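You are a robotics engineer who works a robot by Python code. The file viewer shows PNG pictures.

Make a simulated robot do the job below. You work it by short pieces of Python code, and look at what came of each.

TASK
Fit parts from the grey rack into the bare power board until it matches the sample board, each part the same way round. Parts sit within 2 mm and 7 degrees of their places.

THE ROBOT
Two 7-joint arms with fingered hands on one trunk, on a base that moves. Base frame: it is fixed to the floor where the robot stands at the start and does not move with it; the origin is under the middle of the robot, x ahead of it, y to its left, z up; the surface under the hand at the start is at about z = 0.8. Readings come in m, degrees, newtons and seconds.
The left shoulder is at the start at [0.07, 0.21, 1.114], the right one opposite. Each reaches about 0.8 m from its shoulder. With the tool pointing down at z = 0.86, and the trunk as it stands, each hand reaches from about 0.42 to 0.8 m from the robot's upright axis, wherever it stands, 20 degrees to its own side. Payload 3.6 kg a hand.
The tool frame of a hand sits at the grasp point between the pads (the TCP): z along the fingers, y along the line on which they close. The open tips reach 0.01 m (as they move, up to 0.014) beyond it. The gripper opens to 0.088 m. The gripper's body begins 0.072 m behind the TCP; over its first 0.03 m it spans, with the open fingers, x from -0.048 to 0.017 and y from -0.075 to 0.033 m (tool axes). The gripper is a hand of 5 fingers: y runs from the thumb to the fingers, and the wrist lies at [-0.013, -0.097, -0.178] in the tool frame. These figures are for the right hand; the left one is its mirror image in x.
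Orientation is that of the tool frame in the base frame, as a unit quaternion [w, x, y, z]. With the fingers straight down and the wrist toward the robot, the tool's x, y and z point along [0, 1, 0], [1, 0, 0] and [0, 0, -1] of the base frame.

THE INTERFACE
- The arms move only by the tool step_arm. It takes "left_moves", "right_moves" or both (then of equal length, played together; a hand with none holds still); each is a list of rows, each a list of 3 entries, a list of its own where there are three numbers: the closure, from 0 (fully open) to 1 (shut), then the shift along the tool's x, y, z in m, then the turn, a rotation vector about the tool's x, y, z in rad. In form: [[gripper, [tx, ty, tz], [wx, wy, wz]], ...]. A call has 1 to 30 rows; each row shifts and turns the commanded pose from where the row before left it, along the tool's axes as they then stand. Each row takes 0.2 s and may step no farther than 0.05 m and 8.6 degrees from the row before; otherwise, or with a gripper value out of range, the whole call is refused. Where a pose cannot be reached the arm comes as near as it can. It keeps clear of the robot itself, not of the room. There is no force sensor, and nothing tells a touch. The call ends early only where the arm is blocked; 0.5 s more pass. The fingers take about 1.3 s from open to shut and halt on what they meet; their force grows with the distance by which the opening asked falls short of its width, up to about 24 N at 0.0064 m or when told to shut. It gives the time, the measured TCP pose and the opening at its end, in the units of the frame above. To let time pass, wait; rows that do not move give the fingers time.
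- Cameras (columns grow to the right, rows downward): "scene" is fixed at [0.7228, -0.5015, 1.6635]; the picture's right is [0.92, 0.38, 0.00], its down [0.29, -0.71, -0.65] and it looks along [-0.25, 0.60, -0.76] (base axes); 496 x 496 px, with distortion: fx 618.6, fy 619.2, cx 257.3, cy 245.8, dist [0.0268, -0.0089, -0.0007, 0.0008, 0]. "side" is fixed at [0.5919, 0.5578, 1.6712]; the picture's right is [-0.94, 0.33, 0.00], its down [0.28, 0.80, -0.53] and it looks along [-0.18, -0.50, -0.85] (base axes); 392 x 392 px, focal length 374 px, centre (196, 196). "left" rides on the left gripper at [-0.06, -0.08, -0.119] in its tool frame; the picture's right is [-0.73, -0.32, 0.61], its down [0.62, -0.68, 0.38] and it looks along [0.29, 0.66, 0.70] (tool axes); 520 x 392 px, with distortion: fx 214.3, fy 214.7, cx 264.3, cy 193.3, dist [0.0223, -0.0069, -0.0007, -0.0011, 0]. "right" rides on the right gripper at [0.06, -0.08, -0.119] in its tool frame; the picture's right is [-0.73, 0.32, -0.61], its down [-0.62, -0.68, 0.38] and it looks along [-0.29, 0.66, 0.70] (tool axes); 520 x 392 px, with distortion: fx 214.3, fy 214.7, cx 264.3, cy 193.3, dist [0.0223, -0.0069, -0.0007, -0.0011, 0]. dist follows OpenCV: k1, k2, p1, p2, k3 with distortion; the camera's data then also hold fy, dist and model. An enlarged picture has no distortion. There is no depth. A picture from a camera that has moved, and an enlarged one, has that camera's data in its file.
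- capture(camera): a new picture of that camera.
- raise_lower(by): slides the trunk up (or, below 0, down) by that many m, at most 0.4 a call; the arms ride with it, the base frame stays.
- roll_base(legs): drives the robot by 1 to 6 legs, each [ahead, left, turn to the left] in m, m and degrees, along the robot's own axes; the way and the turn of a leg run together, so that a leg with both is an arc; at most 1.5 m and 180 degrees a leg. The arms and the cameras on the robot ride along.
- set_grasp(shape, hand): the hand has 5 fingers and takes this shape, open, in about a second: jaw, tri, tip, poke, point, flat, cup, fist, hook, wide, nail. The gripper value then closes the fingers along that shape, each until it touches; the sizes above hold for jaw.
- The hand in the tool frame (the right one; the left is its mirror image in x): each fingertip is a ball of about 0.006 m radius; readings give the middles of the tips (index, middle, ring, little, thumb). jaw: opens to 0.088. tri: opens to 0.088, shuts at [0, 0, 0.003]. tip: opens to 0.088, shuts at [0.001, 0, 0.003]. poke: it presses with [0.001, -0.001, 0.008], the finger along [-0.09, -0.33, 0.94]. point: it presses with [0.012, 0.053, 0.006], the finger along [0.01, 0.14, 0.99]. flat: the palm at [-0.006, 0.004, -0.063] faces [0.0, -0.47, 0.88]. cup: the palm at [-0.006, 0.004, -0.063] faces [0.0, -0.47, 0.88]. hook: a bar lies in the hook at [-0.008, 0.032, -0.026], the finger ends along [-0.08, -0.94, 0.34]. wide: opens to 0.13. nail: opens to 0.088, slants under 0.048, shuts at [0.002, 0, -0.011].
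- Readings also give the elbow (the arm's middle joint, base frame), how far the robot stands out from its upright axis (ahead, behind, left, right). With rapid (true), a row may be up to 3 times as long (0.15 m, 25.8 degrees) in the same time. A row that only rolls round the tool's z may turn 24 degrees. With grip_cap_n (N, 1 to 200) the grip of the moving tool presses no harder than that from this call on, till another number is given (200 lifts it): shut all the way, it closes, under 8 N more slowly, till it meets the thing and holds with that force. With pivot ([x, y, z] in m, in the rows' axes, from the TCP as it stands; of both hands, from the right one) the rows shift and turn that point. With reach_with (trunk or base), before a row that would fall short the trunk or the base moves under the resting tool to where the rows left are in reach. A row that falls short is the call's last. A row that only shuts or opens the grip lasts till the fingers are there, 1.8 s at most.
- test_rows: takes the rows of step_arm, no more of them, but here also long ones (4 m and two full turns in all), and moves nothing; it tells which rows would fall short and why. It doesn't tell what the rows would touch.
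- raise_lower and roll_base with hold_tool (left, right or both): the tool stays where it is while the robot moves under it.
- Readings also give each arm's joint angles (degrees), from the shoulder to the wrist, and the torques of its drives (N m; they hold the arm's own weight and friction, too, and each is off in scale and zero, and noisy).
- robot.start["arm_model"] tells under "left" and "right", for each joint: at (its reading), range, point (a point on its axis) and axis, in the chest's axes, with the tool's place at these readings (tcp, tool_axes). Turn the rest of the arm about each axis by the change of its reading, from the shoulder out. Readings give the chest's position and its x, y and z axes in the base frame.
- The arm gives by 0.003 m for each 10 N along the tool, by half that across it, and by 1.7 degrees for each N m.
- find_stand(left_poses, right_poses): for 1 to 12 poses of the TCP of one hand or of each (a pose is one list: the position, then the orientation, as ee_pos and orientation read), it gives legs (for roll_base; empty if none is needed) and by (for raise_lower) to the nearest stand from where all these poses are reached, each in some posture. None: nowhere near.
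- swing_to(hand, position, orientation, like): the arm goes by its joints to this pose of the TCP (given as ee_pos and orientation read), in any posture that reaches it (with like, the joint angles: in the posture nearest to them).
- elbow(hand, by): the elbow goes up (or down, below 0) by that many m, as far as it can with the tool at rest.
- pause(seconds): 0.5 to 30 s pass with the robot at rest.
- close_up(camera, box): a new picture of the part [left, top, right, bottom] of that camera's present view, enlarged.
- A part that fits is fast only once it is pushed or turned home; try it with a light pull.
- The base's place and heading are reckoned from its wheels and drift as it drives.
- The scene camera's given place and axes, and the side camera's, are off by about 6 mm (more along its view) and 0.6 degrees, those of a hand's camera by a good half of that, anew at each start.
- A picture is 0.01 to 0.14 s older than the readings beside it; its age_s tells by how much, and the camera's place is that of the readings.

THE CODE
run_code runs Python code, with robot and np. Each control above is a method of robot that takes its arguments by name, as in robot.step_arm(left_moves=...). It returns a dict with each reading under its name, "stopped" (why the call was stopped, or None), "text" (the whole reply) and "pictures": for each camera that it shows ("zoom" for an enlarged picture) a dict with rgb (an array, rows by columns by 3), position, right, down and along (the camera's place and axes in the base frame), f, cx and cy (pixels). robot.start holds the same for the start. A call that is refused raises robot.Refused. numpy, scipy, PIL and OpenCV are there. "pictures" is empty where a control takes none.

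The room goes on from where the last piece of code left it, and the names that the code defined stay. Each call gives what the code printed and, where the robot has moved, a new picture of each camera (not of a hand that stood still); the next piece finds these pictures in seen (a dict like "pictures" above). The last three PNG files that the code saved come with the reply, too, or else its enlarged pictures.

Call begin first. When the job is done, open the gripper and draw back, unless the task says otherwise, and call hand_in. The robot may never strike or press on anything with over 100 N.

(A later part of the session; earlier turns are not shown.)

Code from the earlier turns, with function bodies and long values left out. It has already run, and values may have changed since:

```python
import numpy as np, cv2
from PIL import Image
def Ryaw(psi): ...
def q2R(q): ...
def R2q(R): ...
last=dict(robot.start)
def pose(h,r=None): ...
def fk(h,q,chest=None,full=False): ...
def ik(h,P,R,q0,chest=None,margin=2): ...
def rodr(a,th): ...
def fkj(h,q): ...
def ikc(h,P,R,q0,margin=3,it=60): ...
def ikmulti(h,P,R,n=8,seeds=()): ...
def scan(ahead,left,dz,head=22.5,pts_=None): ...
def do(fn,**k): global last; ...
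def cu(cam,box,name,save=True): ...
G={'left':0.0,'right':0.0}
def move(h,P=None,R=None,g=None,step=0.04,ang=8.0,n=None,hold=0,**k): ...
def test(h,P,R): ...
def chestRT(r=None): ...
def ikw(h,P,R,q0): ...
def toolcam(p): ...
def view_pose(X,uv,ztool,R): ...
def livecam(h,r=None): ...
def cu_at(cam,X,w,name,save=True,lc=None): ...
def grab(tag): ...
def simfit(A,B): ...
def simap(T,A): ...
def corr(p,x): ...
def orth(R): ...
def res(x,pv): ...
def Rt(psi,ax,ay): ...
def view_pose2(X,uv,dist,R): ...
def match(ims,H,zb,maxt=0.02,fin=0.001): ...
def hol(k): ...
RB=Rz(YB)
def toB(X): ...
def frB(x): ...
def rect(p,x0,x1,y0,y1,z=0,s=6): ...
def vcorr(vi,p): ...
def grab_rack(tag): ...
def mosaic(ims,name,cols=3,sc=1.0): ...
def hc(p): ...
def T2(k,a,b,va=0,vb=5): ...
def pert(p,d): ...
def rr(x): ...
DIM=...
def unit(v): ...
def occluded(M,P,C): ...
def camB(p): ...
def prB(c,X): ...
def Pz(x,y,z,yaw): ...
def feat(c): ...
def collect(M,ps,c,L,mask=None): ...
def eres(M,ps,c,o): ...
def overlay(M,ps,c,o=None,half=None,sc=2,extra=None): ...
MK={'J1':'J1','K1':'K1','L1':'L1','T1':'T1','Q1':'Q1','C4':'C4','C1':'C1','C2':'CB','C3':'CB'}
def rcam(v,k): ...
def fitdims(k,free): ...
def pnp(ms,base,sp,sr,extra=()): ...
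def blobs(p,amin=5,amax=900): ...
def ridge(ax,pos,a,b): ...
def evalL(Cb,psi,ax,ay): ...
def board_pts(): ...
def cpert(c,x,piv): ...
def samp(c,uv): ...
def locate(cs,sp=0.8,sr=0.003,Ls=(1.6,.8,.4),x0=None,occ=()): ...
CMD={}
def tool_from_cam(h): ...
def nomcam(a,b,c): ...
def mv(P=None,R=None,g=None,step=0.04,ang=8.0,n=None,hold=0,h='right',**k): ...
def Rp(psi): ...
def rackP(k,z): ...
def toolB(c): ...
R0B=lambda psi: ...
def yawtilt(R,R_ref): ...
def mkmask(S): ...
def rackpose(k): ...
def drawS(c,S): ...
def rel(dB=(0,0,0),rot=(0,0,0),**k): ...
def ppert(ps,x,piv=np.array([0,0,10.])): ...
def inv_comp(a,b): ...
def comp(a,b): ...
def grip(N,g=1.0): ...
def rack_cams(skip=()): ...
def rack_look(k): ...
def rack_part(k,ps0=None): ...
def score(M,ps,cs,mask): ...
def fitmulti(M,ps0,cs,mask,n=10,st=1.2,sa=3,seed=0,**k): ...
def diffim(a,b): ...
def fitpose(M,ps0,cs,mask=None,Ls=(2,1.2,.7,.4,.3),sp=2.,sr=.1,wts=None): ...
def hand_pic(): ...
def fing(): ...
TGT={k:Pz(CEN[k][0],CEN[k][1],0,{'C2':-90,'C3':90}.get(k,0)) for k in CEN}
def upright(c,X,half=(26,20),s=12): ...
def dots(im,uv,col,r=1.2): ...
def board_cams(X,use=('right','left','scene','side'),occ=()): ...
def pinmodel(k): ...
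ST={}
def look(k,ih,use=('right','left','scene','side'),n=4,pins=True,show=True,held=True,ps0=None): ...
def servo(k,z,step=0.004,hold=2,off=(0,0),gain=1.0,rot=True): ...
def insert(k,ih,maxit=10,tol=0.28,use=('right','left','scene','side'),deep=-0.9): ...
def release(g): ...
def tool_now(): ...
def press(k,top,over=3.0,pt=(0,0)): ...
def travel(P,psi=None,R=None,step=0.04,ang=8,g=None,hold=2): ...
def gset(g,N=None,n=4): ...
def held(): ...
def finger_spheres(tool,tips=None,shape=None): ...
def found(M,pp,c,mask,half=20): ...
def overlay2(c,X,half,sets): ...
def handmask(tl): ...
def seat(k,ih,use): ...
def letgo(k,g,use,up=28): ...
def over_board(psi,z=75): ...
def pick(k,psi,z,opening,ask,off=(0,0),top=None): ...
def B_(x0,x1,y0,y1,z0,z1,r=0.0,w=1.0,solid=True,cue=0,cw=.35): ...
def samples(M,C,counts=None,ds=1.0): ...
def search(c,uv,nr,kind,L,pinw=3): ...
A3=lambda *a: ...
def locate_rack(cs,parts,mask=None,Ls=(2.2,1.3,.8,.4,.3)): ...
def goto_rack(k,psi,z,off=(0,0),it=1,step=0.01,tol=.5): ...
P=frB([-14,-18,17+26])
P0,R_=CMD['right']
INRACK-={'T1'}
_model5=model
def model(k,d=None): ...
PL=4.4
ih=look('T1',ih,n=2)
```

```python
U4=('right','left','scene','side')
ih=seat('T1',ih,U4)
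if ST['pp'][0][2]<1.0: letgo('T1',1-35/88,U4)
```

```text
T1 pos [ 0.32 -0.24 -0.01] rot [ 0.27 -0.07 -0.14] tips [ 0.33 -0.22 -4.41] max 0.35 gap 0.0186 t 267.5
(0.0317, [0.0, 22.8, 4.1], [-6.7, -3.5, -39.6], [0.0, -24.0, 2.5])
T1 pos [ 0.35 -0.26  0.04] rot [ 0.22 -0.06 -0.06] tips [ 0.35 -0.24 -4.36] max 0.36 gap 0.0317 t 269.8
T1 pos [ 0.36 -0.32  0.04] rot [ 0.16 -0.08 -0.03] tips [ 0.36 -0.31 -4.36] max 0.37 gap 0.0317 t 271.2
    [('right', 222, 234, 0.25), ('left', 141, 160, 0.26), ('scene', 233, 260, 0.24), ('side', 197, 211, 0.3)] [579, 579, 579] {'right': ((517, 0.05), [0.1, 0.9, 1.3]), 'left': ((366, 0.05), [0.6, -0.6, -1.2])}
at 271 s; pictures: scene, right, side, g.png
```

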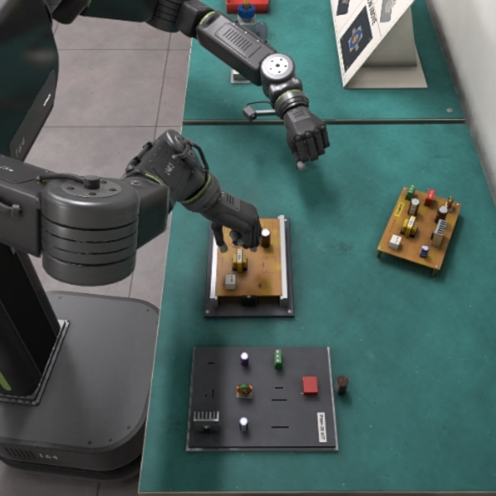

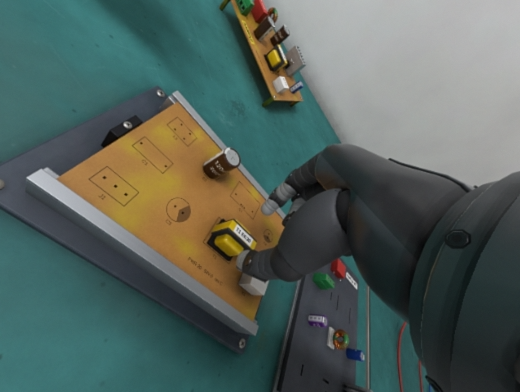

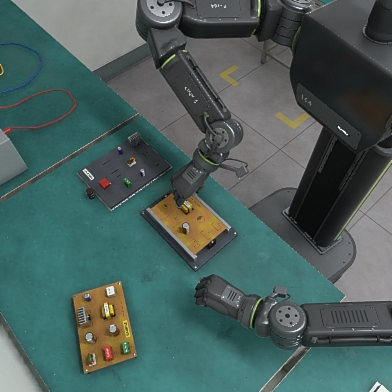

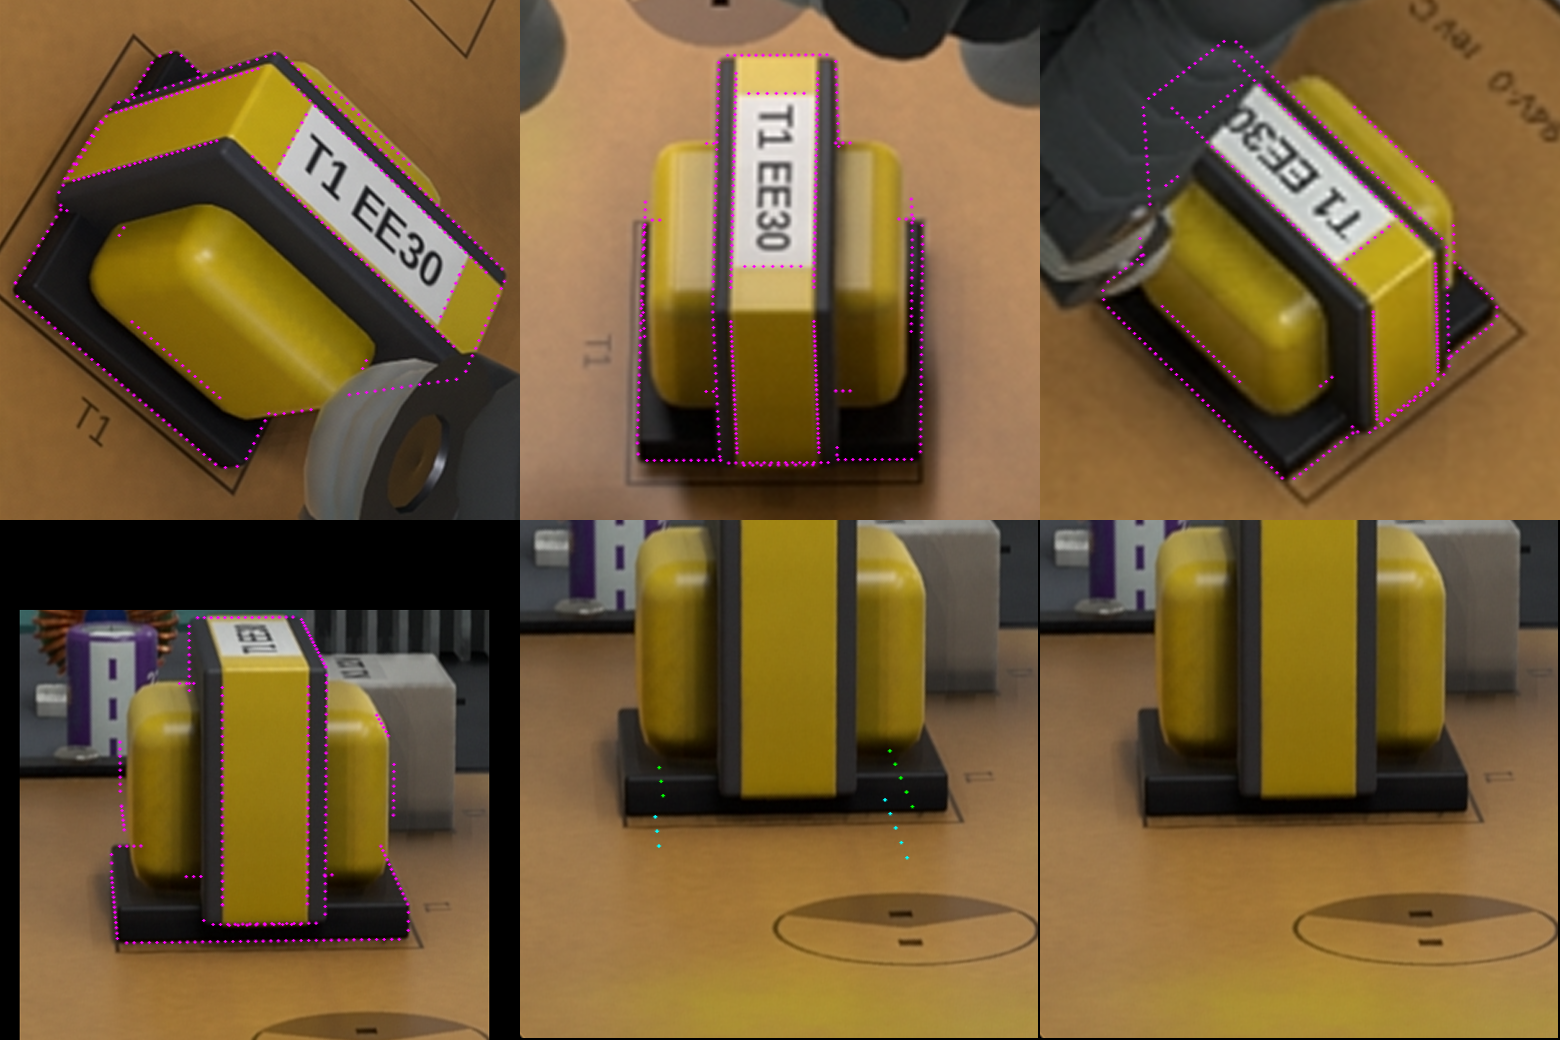

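```python
over_board(0,85)
qL=np.array(last['left_joint angles']);CMD['left']=pose('left')
e=evalL((-62,272,72),-62,-38,10);print({k:np.round(v,3).tolist() for k,v in e.items() if k!='R'})
print(test('left',e['P'],e['R']))
mv(CMD['left'][0]+[0,0,.015],h='left');print(mv(e['P']+[0,0,.015],e['R'],h='left',step=.02));print(mv(e['P'],e['R'],h='left',hold=2))
C,info=board_cams(np.array([28,-40,5.]),('left',));print(info,C['left']['C'])
v=upright(C['left'],np.array([28,-40,5.]),(35,20),10);Image.fromarray(v['rgb']).save('lv.png')
do('set_grasp',shape='tri',hand='right');G['right']=0
k='C4';psi=80
print(travel(rackP(k,85),psi,g=1-23/88,hold=1));mv(rackP(k,46),hold=2)
goto_rack(k,psi,34);goto_rack(k,psi,17,it=3,step=0.006);print(fing())
ih,im0,c0=rack_part(k);Image.fromarray(im0).save('g.png')
```

```text
{'P': [0.444, 0.316, 0.872], 'q': [45.0, 63.0, -73.0, 112.0, 135.0, -0.0, -82.0], 'mg': 29.341, 'cl': 57.166, 'Fz': 15.655, 'Wr': [-31.0, 349.0, 119.0], 'uv': [396.0, 105.0], 'el': [0.188, 0.472, -0.109]}
every row is in reach
[0.86 0.85 3.2  0.01 0.09 0.13]
[-0.41  0.4   2.1   0.1   0.13  0.26]
{'left': ((517, 0.05), [-0.3, -0.9, -1.1])} [-67.9585 276.6006  76.1519]
[ 1.99 -0.24 -0.43 -0.19  0.17 -0.01]
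at [ 0.18  0.48 33.43] [ 0.2  -0.4   0.18] (405, 526)
at [ 0.22 -0.17 17.11] [ 0.18 -0.45  0.12] (362, 471)
(0.0243, [6.1, 17.3, 3.6], [-7.4, 17.0, 2.7], [0.0, -18.3, 2.7])
tool [ 0.03  0.32 16.21] part [-0.2   0.96 -1.25] [1.03 0.78 0.19] inhand [ 0.17  0.48 17.46] [('right', 88, 93, 0.21)]
at 284 s; pictures: scene, right, left, side, lv.png, g.png
```

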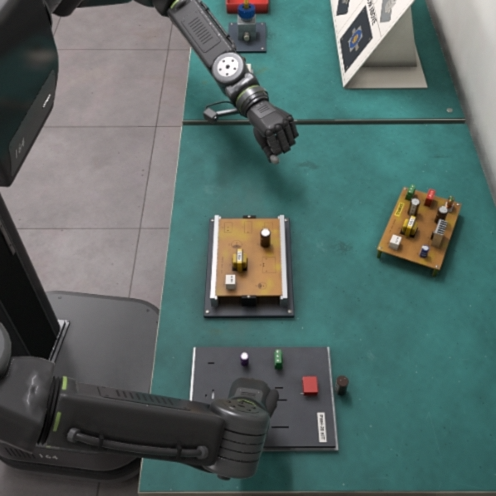

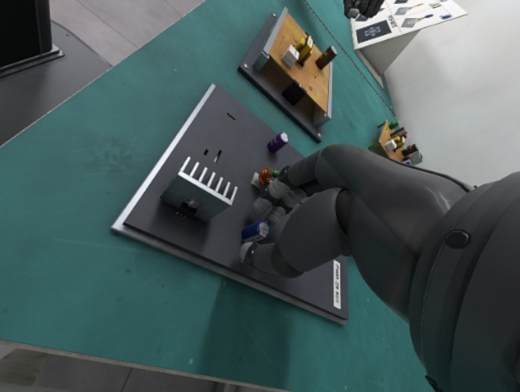

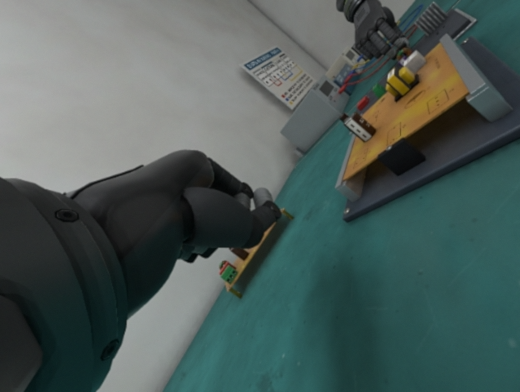

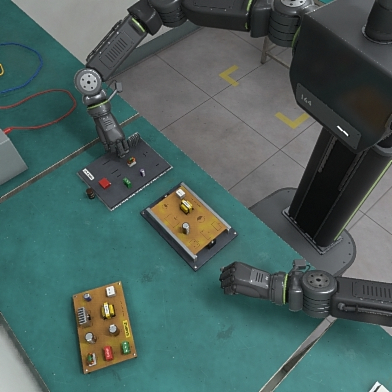

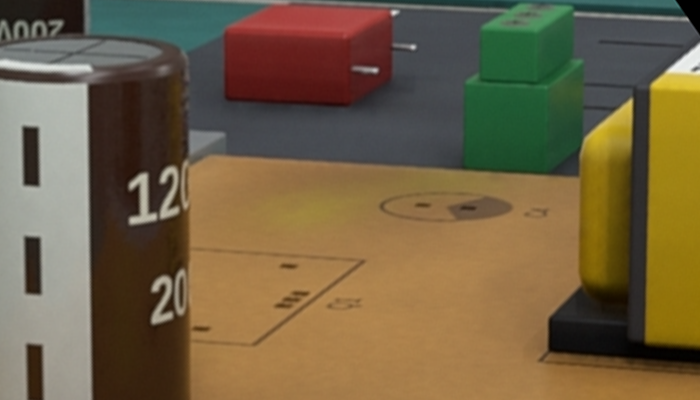

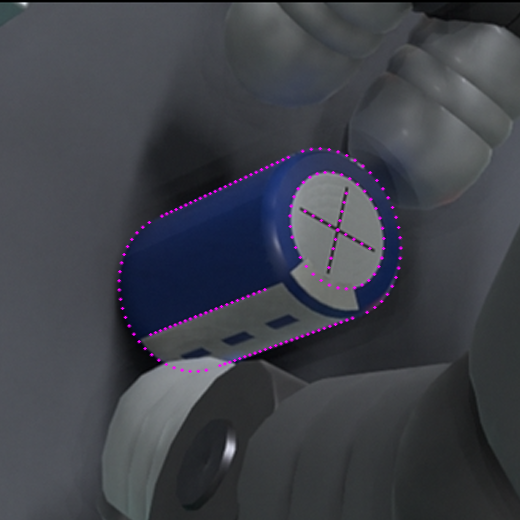

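```python
gset(1-9.5/88,200,n=5);ih,im1,c1=rack_part(k)
rel((0,0,3),step=0.001,hold=2);ih,im2,c2=rack_part(k,ih);print(fing())
mosaic([im1,im2,diffim(c1['rgb'],c2['rgb'])],'g',3)
```

```text
g 0.892 ask 9.5 (0.0107, [7.1, 9.2, 3.0], [-7.9, 8.5, 2.6], [0.7, -11.1, 2.9]) 286.2
tool [-0.04  0.32 15.96] part [-1.01  1.34 -0.46] [-0.02  1.02  4.93] inhand [ 0.97  0.75 16.43] [('right', 39, 44, 0.33)]
tool [ 1.04 -0.12 18.87] part [-0.2   1.07  1.56] [-1.74  3.43  1.79] inhand [ 1.47  0.83 17.32] [('right', 50, 54, 0.19)]
(0.0102, [7.1, 9.2, 3.0], [-7.0, 8.8, 3.0], [-0.4, -9.7, 1.8])
at 288 s; pictures: scene, right, side, g.png
```

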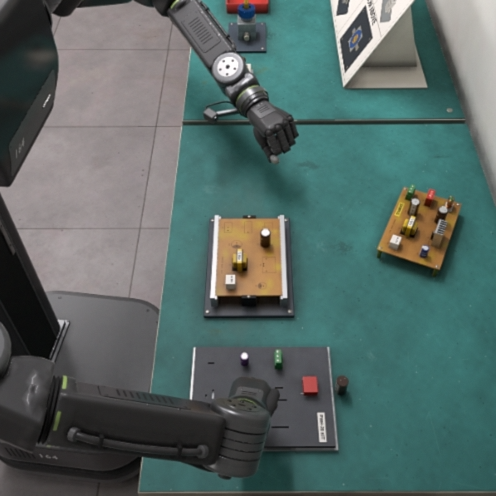

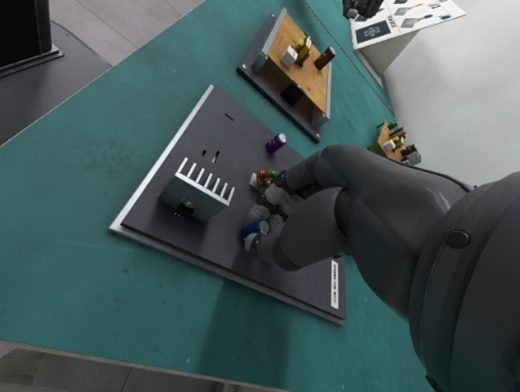

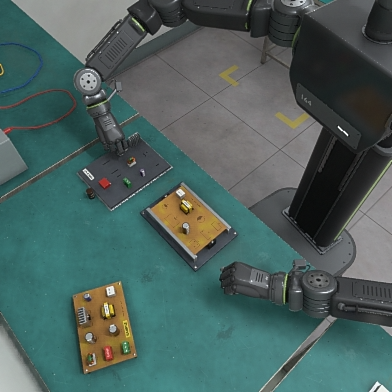

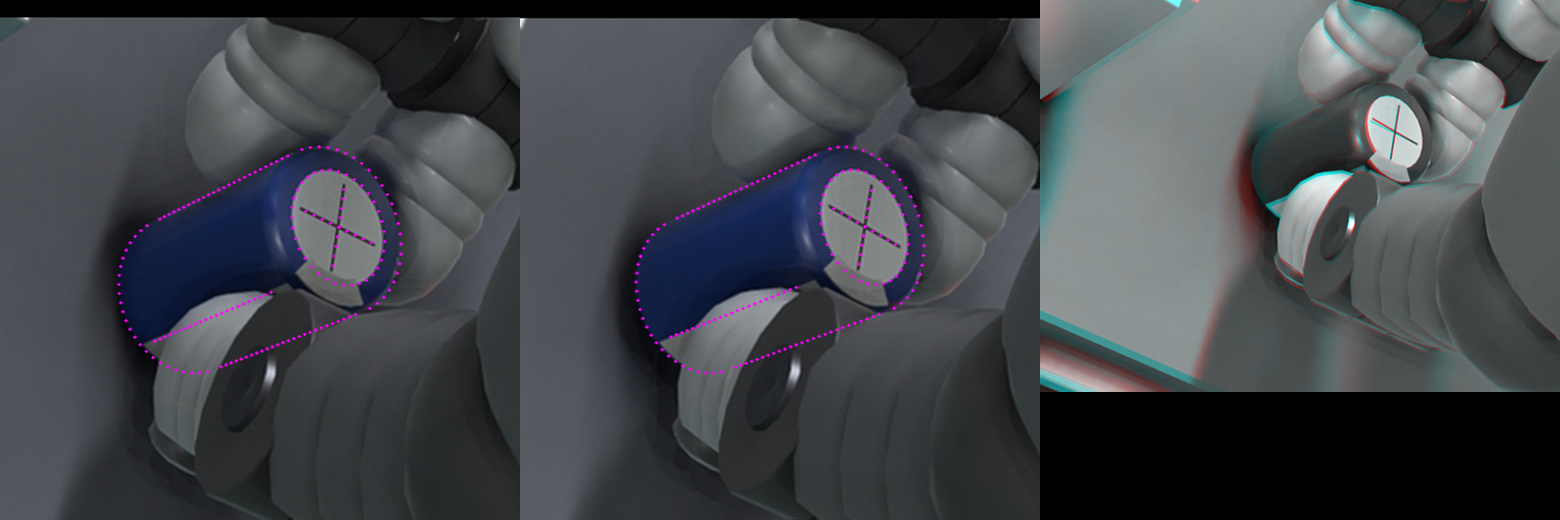

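```python
def carry(k,psi0,psi1,ih,zc,zh=10,mid=None):
    b=toB(CMD['right'][0]);rel((0,0,4),step=0.002);rel((0,0,ih[0][2]+zc-b[2]-4),step=0.007);held()
    tgt=TGT[k][0]+[0,0,zc]-Ryaw(psi1)@ih[0];P=frB(tgt);P0,R_=CMD['right']
    travel((P0+P)/2,(psi0+psi1)/2 if mid is None else mid,step=0.012,ang=5,hold=0);held()
    travel(P,psi1,step=0.012,ang=5,hold=0);held()
    rel((0,0,zh-zc),step=0.005,hold=2);print(fing());held()
    INRACK.discard(k);ST['cur']=k
PL=4.0
carry('C4',80,-10,ih,19,12)
ih=look('C4',ih,n=8);print(ih[0])
```

```text
(0.0084, [6.5, 9.0, 4.4], [-7.1, 8.9, 4.2], [-0.4, -11.9, 2.1])
C4 pos [ 1.04  0.77 11.05] rot [-0.01  2.39  1.15] tips [0.87 0.77 7.06] max 0.88 gap 0.0084 t 296.8
    [('right', 65, 68, 0.19), ('left', 62, 72, 0.2), ('scene', 16, 19, 0.19), ('side', 78, 79, 0.41)] [225, 225, 225, 225, 225, 225, 225, 165] {'right': ((368, 0.04), [0.1, 0.3, 0.5]), 'left': ((447, 0.05), [0.8, 0.2, -1.3])}
[ 1.1611 -0.2064 18.0509]
at 297 s; pictures: scene, right, side, g.png
```

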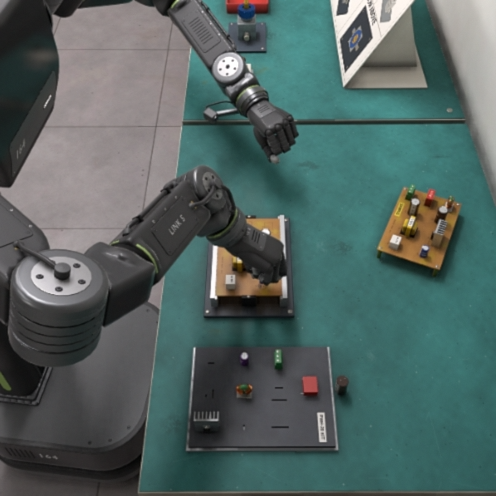

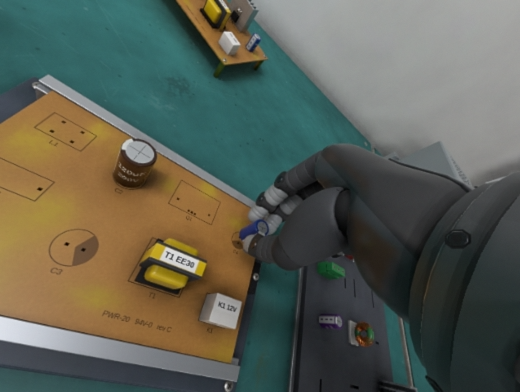

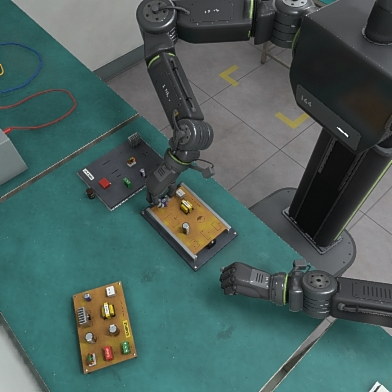

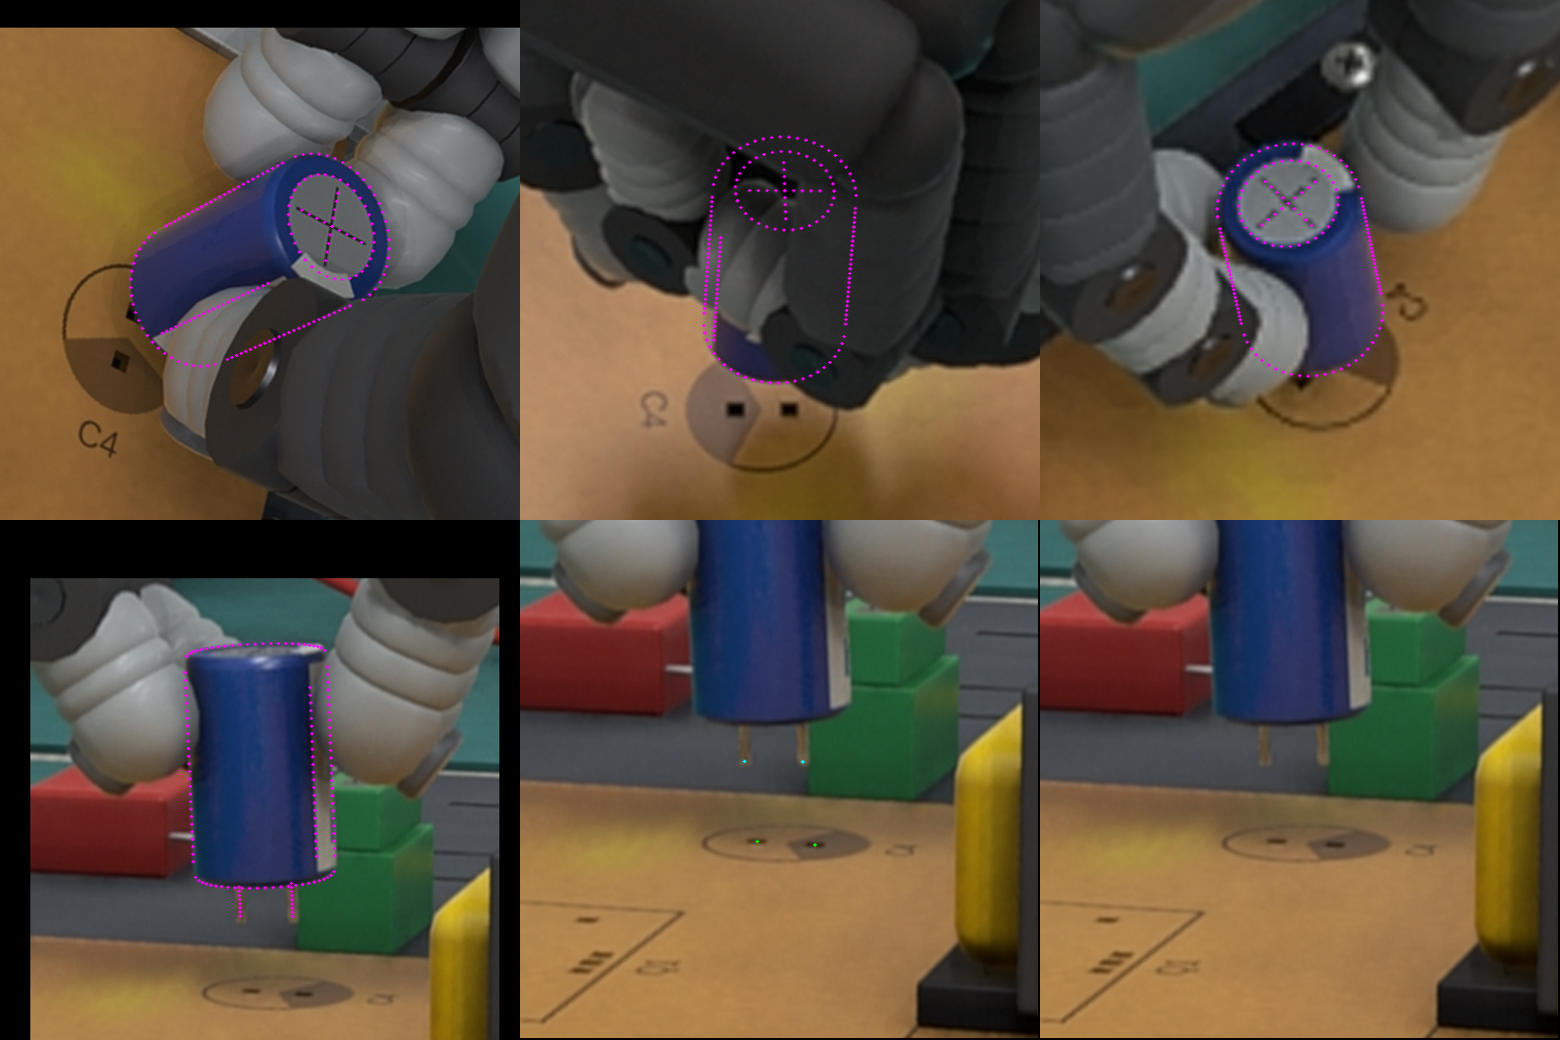

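```python
PL=4.25
def fit_in(k,ih,g,use=U4,maxit=14):
    servo(k,PL+2.3);ih=look(k,ih,use,n=3,show=False)
    ih,ok=insert(k,ih,maxit=maxit,use=use)
    if ok:
        ih=seat(k,ih,use)
        if ST['pp'][0][2]<1.0: letgo(k,g,use);return ih,True
    ih=look(k,ih,use,n=3);return ih,False
ih,ok=fit_in('C4',ih,1-23/88);print(ok)
```

```text
C4 pos [-0.34 -0.12  6.83] rot [-0.02  0.16 -0.26] tips [-0.35 -0.12  2.58] max 0.35 gap 0.0084 t 298.0
lat C4 pos [-0.29  0.    5.24] rot [ 0.02  0.11 -0.04] tips [-0.3   0.    0.99] max 0.3 gap 0.0084 t 298.6
lat C4 pos [ 0.69 -0.65  4.5 ] rot [ 0.01  0.09 -0.08] tips [ 0.68 -0.65  0.25] max 0.68 gap 0.0084 t 299.2
lat C4 pos [ 0.41 -0.18  4.02] rot [-0.02  0.09 -0.21] tips [ 0.4  -0.18 -0.23] max 0.4 gap 0.0084 t 299.7
lift C4 pos [0.38 0.2  5.34] rot [0.03 0.12 0.05] tips [0.37 0.2  1.09] max 0.37 gap 0.0084 t 300.4
lat C4 pos [-0.64  0.62  4.98] rot [ 0.02  0.07 -0.08] tips [-0.65  0.62  0.73] max 0.65 gap 0.0084 t 301.2
lat C4 pos [ 0.07 -0.    5.14] rot [-0.03  0.06 -0.07] tips [ 0.06 -0.    0.89] max 0.06 gap 0.0084 t 301.7
down C4 pos [0.41 0.04 4.65] rot [-0.01  0.08 -0.07] tips [0.4  0.04 0.4 ] max 0.4 gap 0.0084 t 302.3
lat C4 pos [0.39 0.17 4.29] rot [-0.01  0.11 -0.15] tips [0.39 0.17 0.04] max 0.39 gap 0.0084 t 302.8
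down C4 pos [-0.31 -0.64  3.46] rot [ 0.38 -0.14  0.02] tips [-0.3  -0.61 -0.79] max 0.61 gap 0.0084 t 303.6
down C4 pos [-0.24 -0.52  2.79] rot [ 0.4  -0.06 -0.24] tips [-0.24 -0.49 -1.46] max 0.5 gap 0.0084 t 304.1
entered
C4 pos [-0.19 -0.19  0.19] rot [ 0.11  0.09 -0.02] tips [-0.2  -0.18 -4.06] max 0.2 gap 0.0084 t 305.0
(0.0216, [7.5, 17.1, 4.6], [-6.8, 17.0, 4.1], [0.3, -17.9, 2.6])
C4 pos [-0.13  0.   -0.12] rot [-0.24 -0.06  0.22] tips [-0.12 -0.01 -4.37] max 0.12 gap 0.0216 t 306.4
C4 pos [-0.08  0.03 -0.19] rot [-0.1  -0.13  0.55] tips [-0.07  0.02 -4.44] max 0.07 gap 0.0216 t 308.2
    [('right', 106, 122, 0.3), ('left', 55, 74, 0.45), ('scene', 69, 88, 0.42), ('side', 111, 117, 0.34)] [337, 337, 337] {'right': ((383, 0.03), [0.9, 0.7, 0.4]), 'left': ((464, 0.04), [0.9, 0.1, -1.4])}
True
at 308 s; pictures: scene, right, side, g.png
```

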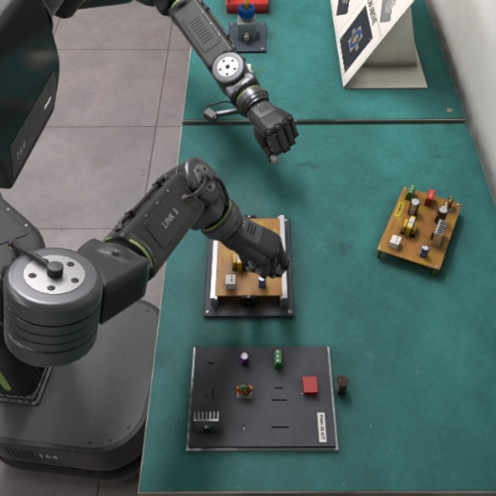

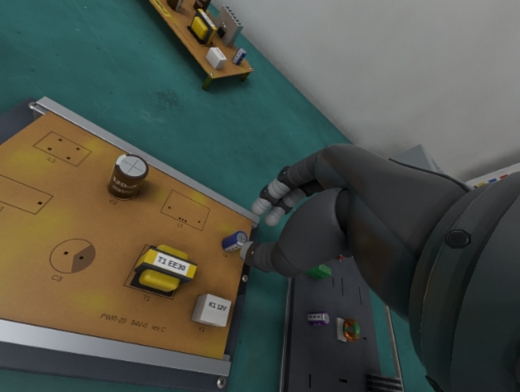

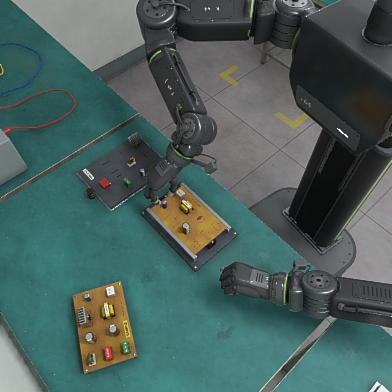

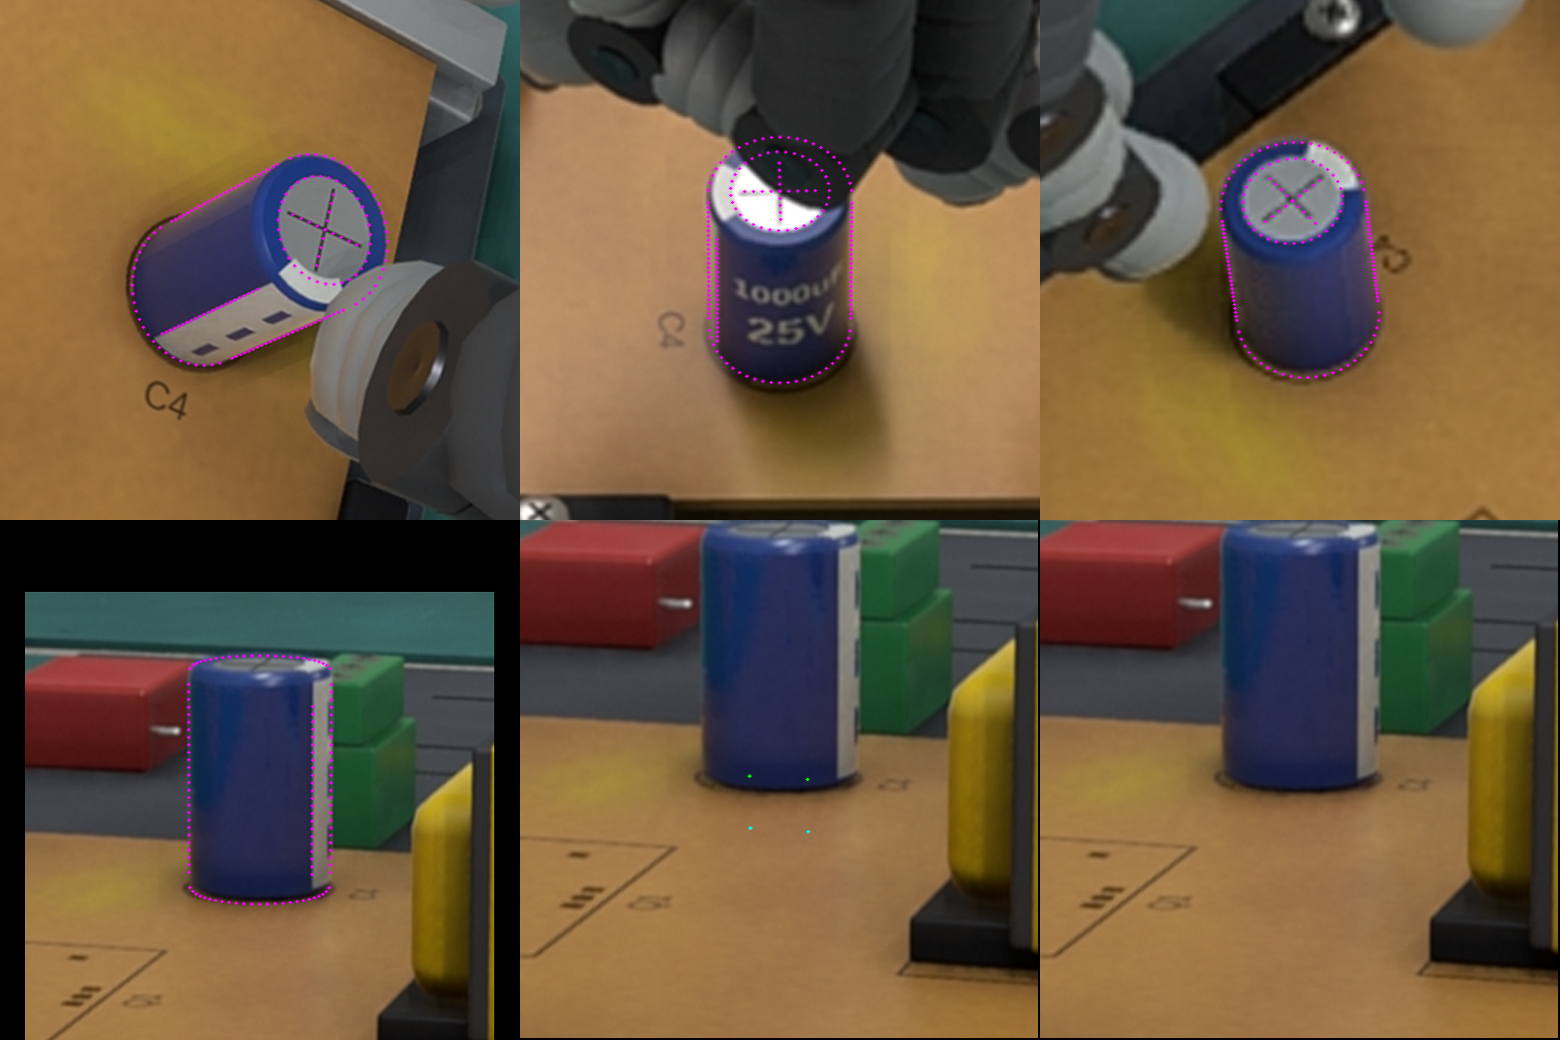

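```python
def pick(k,psi,z,opening,ask,off=(0,0),top=None):
    top=top or DIM[MK[k]].get('h',23)
    print(travel(rackP(k,max(85,top+55))+RB@np.r_[off,0]/1000,psi,g=1-opening/88,hold=1));mv(rackP(k,top+25)+RB@np.r_[off,0]/1000,hold=2)
    goto_rack(k,psi,top+13,off);cs,t,R=goto_rack(k,psi,z,off,it=4,step=0.006);print(fing())
    assert np.abs(t-rackpose(k)[0]-[off[0],off[1],z]).max()<1.3
    ih,im0,c0=rack_part(k);gset(1-ask/88,200,n=5)
    ih,im1,c1=rack_part(k)
    rel((0,0,3),step=0.001,hold=2);ih,im2,c2=rack_part(k,ih);print(fing())
    mosaic([im0,im2,diffim(c1['rgb'],c2['rgb'])],'g',3);return ih
over_board(0,80)
ih=pick('Q1',90,30,25,12,off=(0,1.3))
```

```text
[ 1.67 -1.43 -1.6   0.    0.   -0.15]
at [-1.5   1.63 48.53] [ 0.29 -0.05 -0.04] (197, 208)
at [-0.26  2.38 29.29] [ 0.29  0.01 -0.06] (184, 187)
at [ 0.5   1.85 30.51] [ 0.31 -0.02 -0.07] (192, 197)
at [ 0.15  1.13 29.48] [ 0.27  0.02 -0.02] (179, 185)
(0.0242, [6.6, 17.4, 4.5], [-6.7, 17.1, 3.5], [-0.2, -18.7, 1.9])
no rack fix
tool [-1.11  1.69 30.28] part [0.92 0.6  0.05] [-1.14 -2.9  -1.37] inhand [-2.07 -0.89 30.23] [('right', 103, 131, 0.47)]
g 0.864 ask 12.0 (0.0123, [6.6, 10.2, 3.1], [-6.9, 11.0, 4.2], [-0.1, -13.1, 2.1]) 319.7
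no rack fix
tool [-1.02  1.84 30.56] part [-0.17 -0.3   0.35] [-0.33 -0.91 -0.52] inhand [-0.89 -1.94 30.23] [('right', 123, 138, 0.33)]
no rack fix
tool [-2.49  1.61 31.43] part [-2.4  -0.21  0.8 ] [2.34 0.09 0.69] inhand [-0.17 -1.67 30.64] [('right', 145, 170, 0.3)]
(0.0107, [7.6, 10.8, 3.6], [-6.3, 11.2, 3.6], [0.8, -15.3, 2.7])
at 321 s; pictures: scene, right, side, g.png
```

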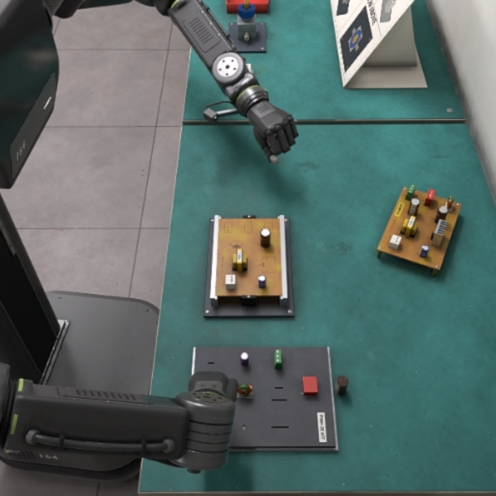

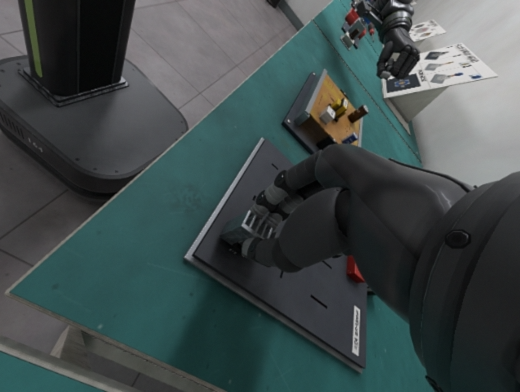

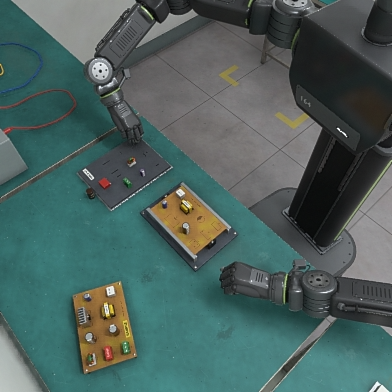

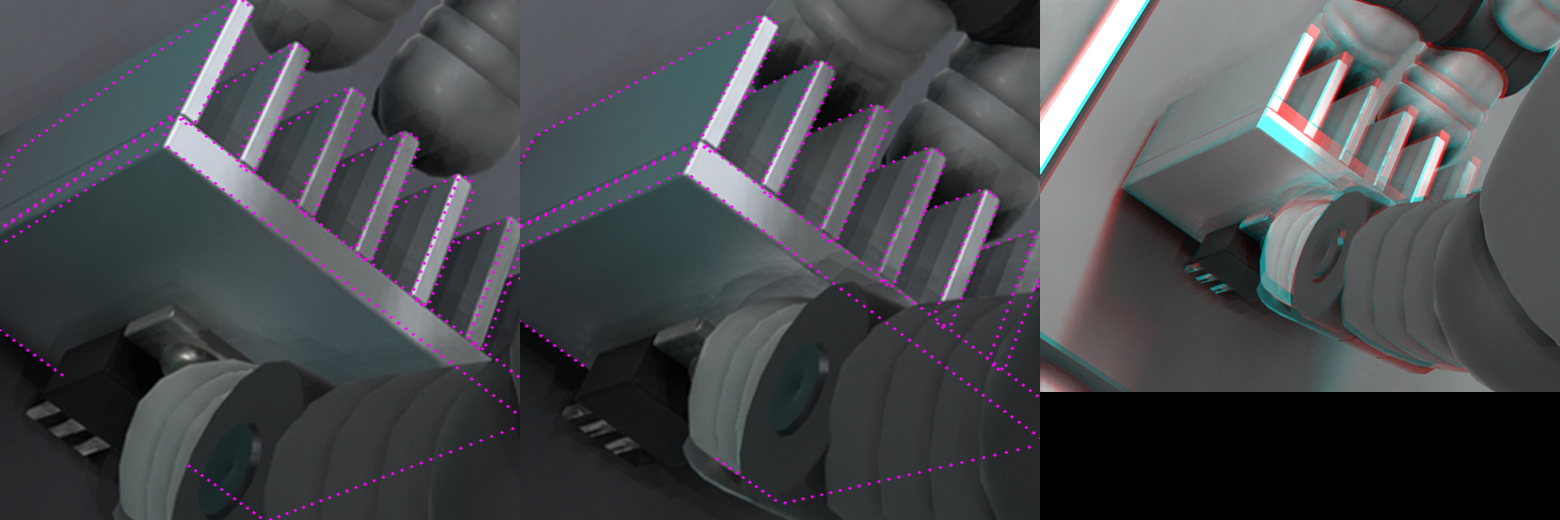

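```python
PL=4.0
carry('Q1',90,0,ih,33,13)
ih=look('Q1',ih,n=8);print(ih[0])
```

```text
(0.0096, [7.1, 11.0, 2.7], [-7.4, 10.0, 3.9], [0.9, -13.8, 3.4])
Q1 pos [ 1.36 -0.61 11.22] rot [ 0.05 -1.16 -2.  ] tips [ 1.44 -0.36  7.08] max 1.89 gap 0.0096 t 332.8
    [('right', 132, 190, 0.58), ('left', 140, 188, 0.51), ('scene', 131, 178, 0.66), ('side', 187, 202, 0.45)] [436, 435, 435, 363, 352, 288, 281, 245] {'right': ((471, 0.06), [0.7, 1.1, -0.0]), 'left': ((406, 0.05), [1.4, -0.2, -0.5])}
[ 0.0749 -2.1927 31.6818]
at 333 s; pictures: scene, right, side, g.png
```

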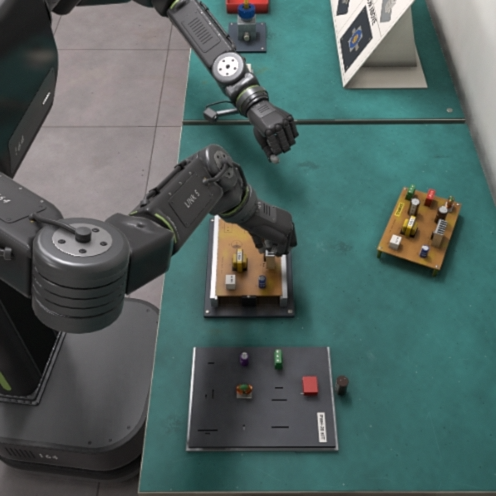

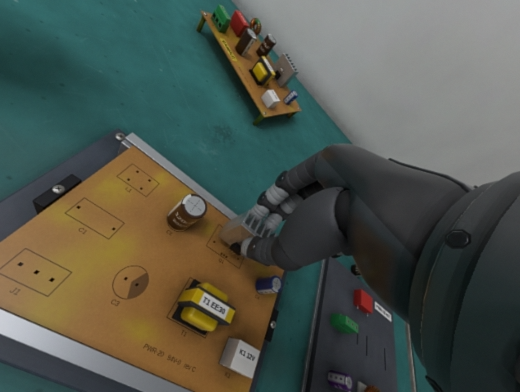

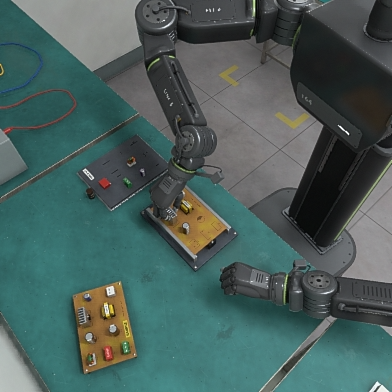

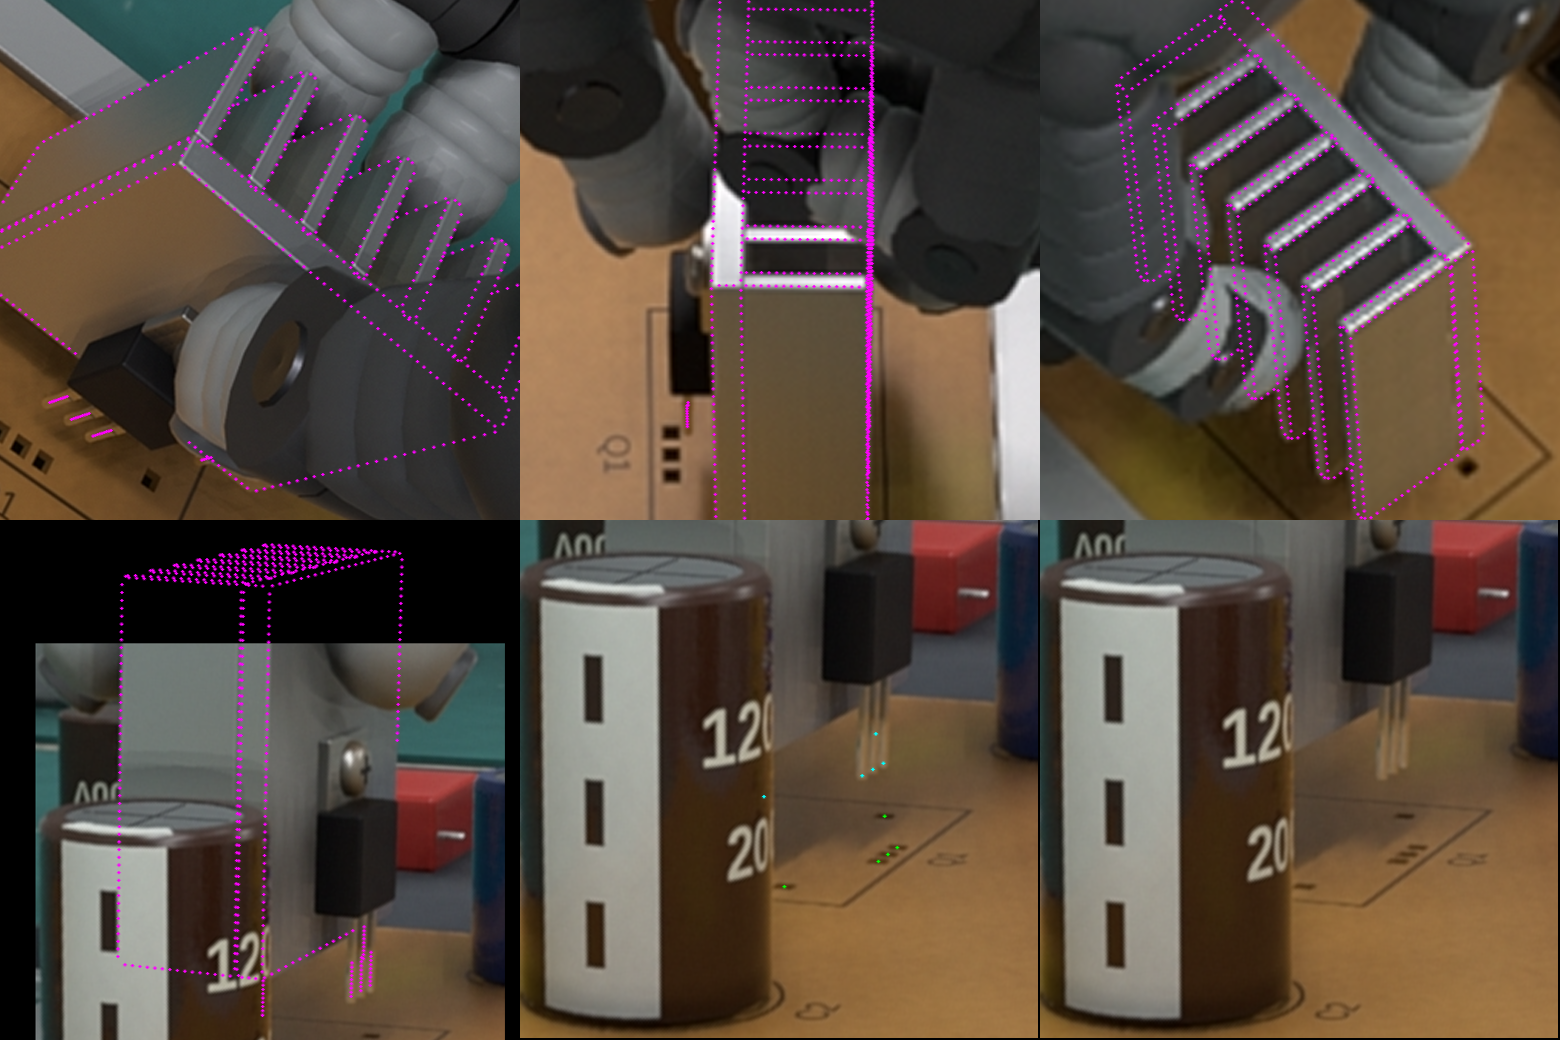

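```python
PL=4.25
ih,ok=fit_in('Q1',ih,1-25/88);print(ok)
```

```text
Q1 pos [0.65 0.19 6.12] rot [ 0.12  0.1  -0.01] tips [0.64 0.2  1.88] max 0.65 gap 0.0096 t 333.7
lat Q1 pos [0.1  0.51 5.55] rot [-0.12 -0.15 -0.01] tips [0.11 0.5  1.28] max 0.5 gap 0.0096 t 334.3
lat Q1 pos [-0.18  0.22  4.9 ] rot [ 0.17  0.21 -0.01] tips [-0.2   0.23  0.67] max 0.24 gap 0.0096 t 334.7
down Q1 pos [ 0.07 -0.55  2.92] rot [ 0.21 -0.58  0.31] tips [ 0.11 -0.58 -1.41] max 0.59 gap 0.0096 t 335.4
entered
Q1 pos [-0.4   0.44  0.94] rot [0.35 0.42 0.02] tips [-0.43  0.47 -3.26] max 0.47 gap 0.0096 t 336.1
Q1 pos [-0.27 -0.24  0.09] rot [ 0.1   0.37 -0.11] tips [-0.3  -0.22 -4.12] max 0.33 gap 0.0096 t 336.8
(0.025, [6.6, 17.7, 3.3], [-7.6, 18.3, 3.5], [0.7, -18.7, 1.5])
Q1 pos [-0.26 -0.24  0.08] rot [-0.1   0.53 -0.71] tips [-0.3  -0.16 -4.1 ] max 0.46 gap 0.025 t 338.6
Q1 pos [-0.21 -0.22  0.05] rot [ 0.05  0.4  -0.73] tips [-0.24 -0.12 -4.15] max 0.4 gap 0.025 t 339.9
    [('right', 164, 199, 0.57), ('left', 173, 205, 0.46), ('scene', 230, 283, 0.46), ('side', 276, 288, 0.33)] [549, 402, 361] {'right': ((388, 0.07), [-0.7, -0.2, 0.6]), 'left': ((452, 0.05), [1.3, -0.3, -0.5])}
True
at 340 s; pictures: scene, right, side, g.png
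```

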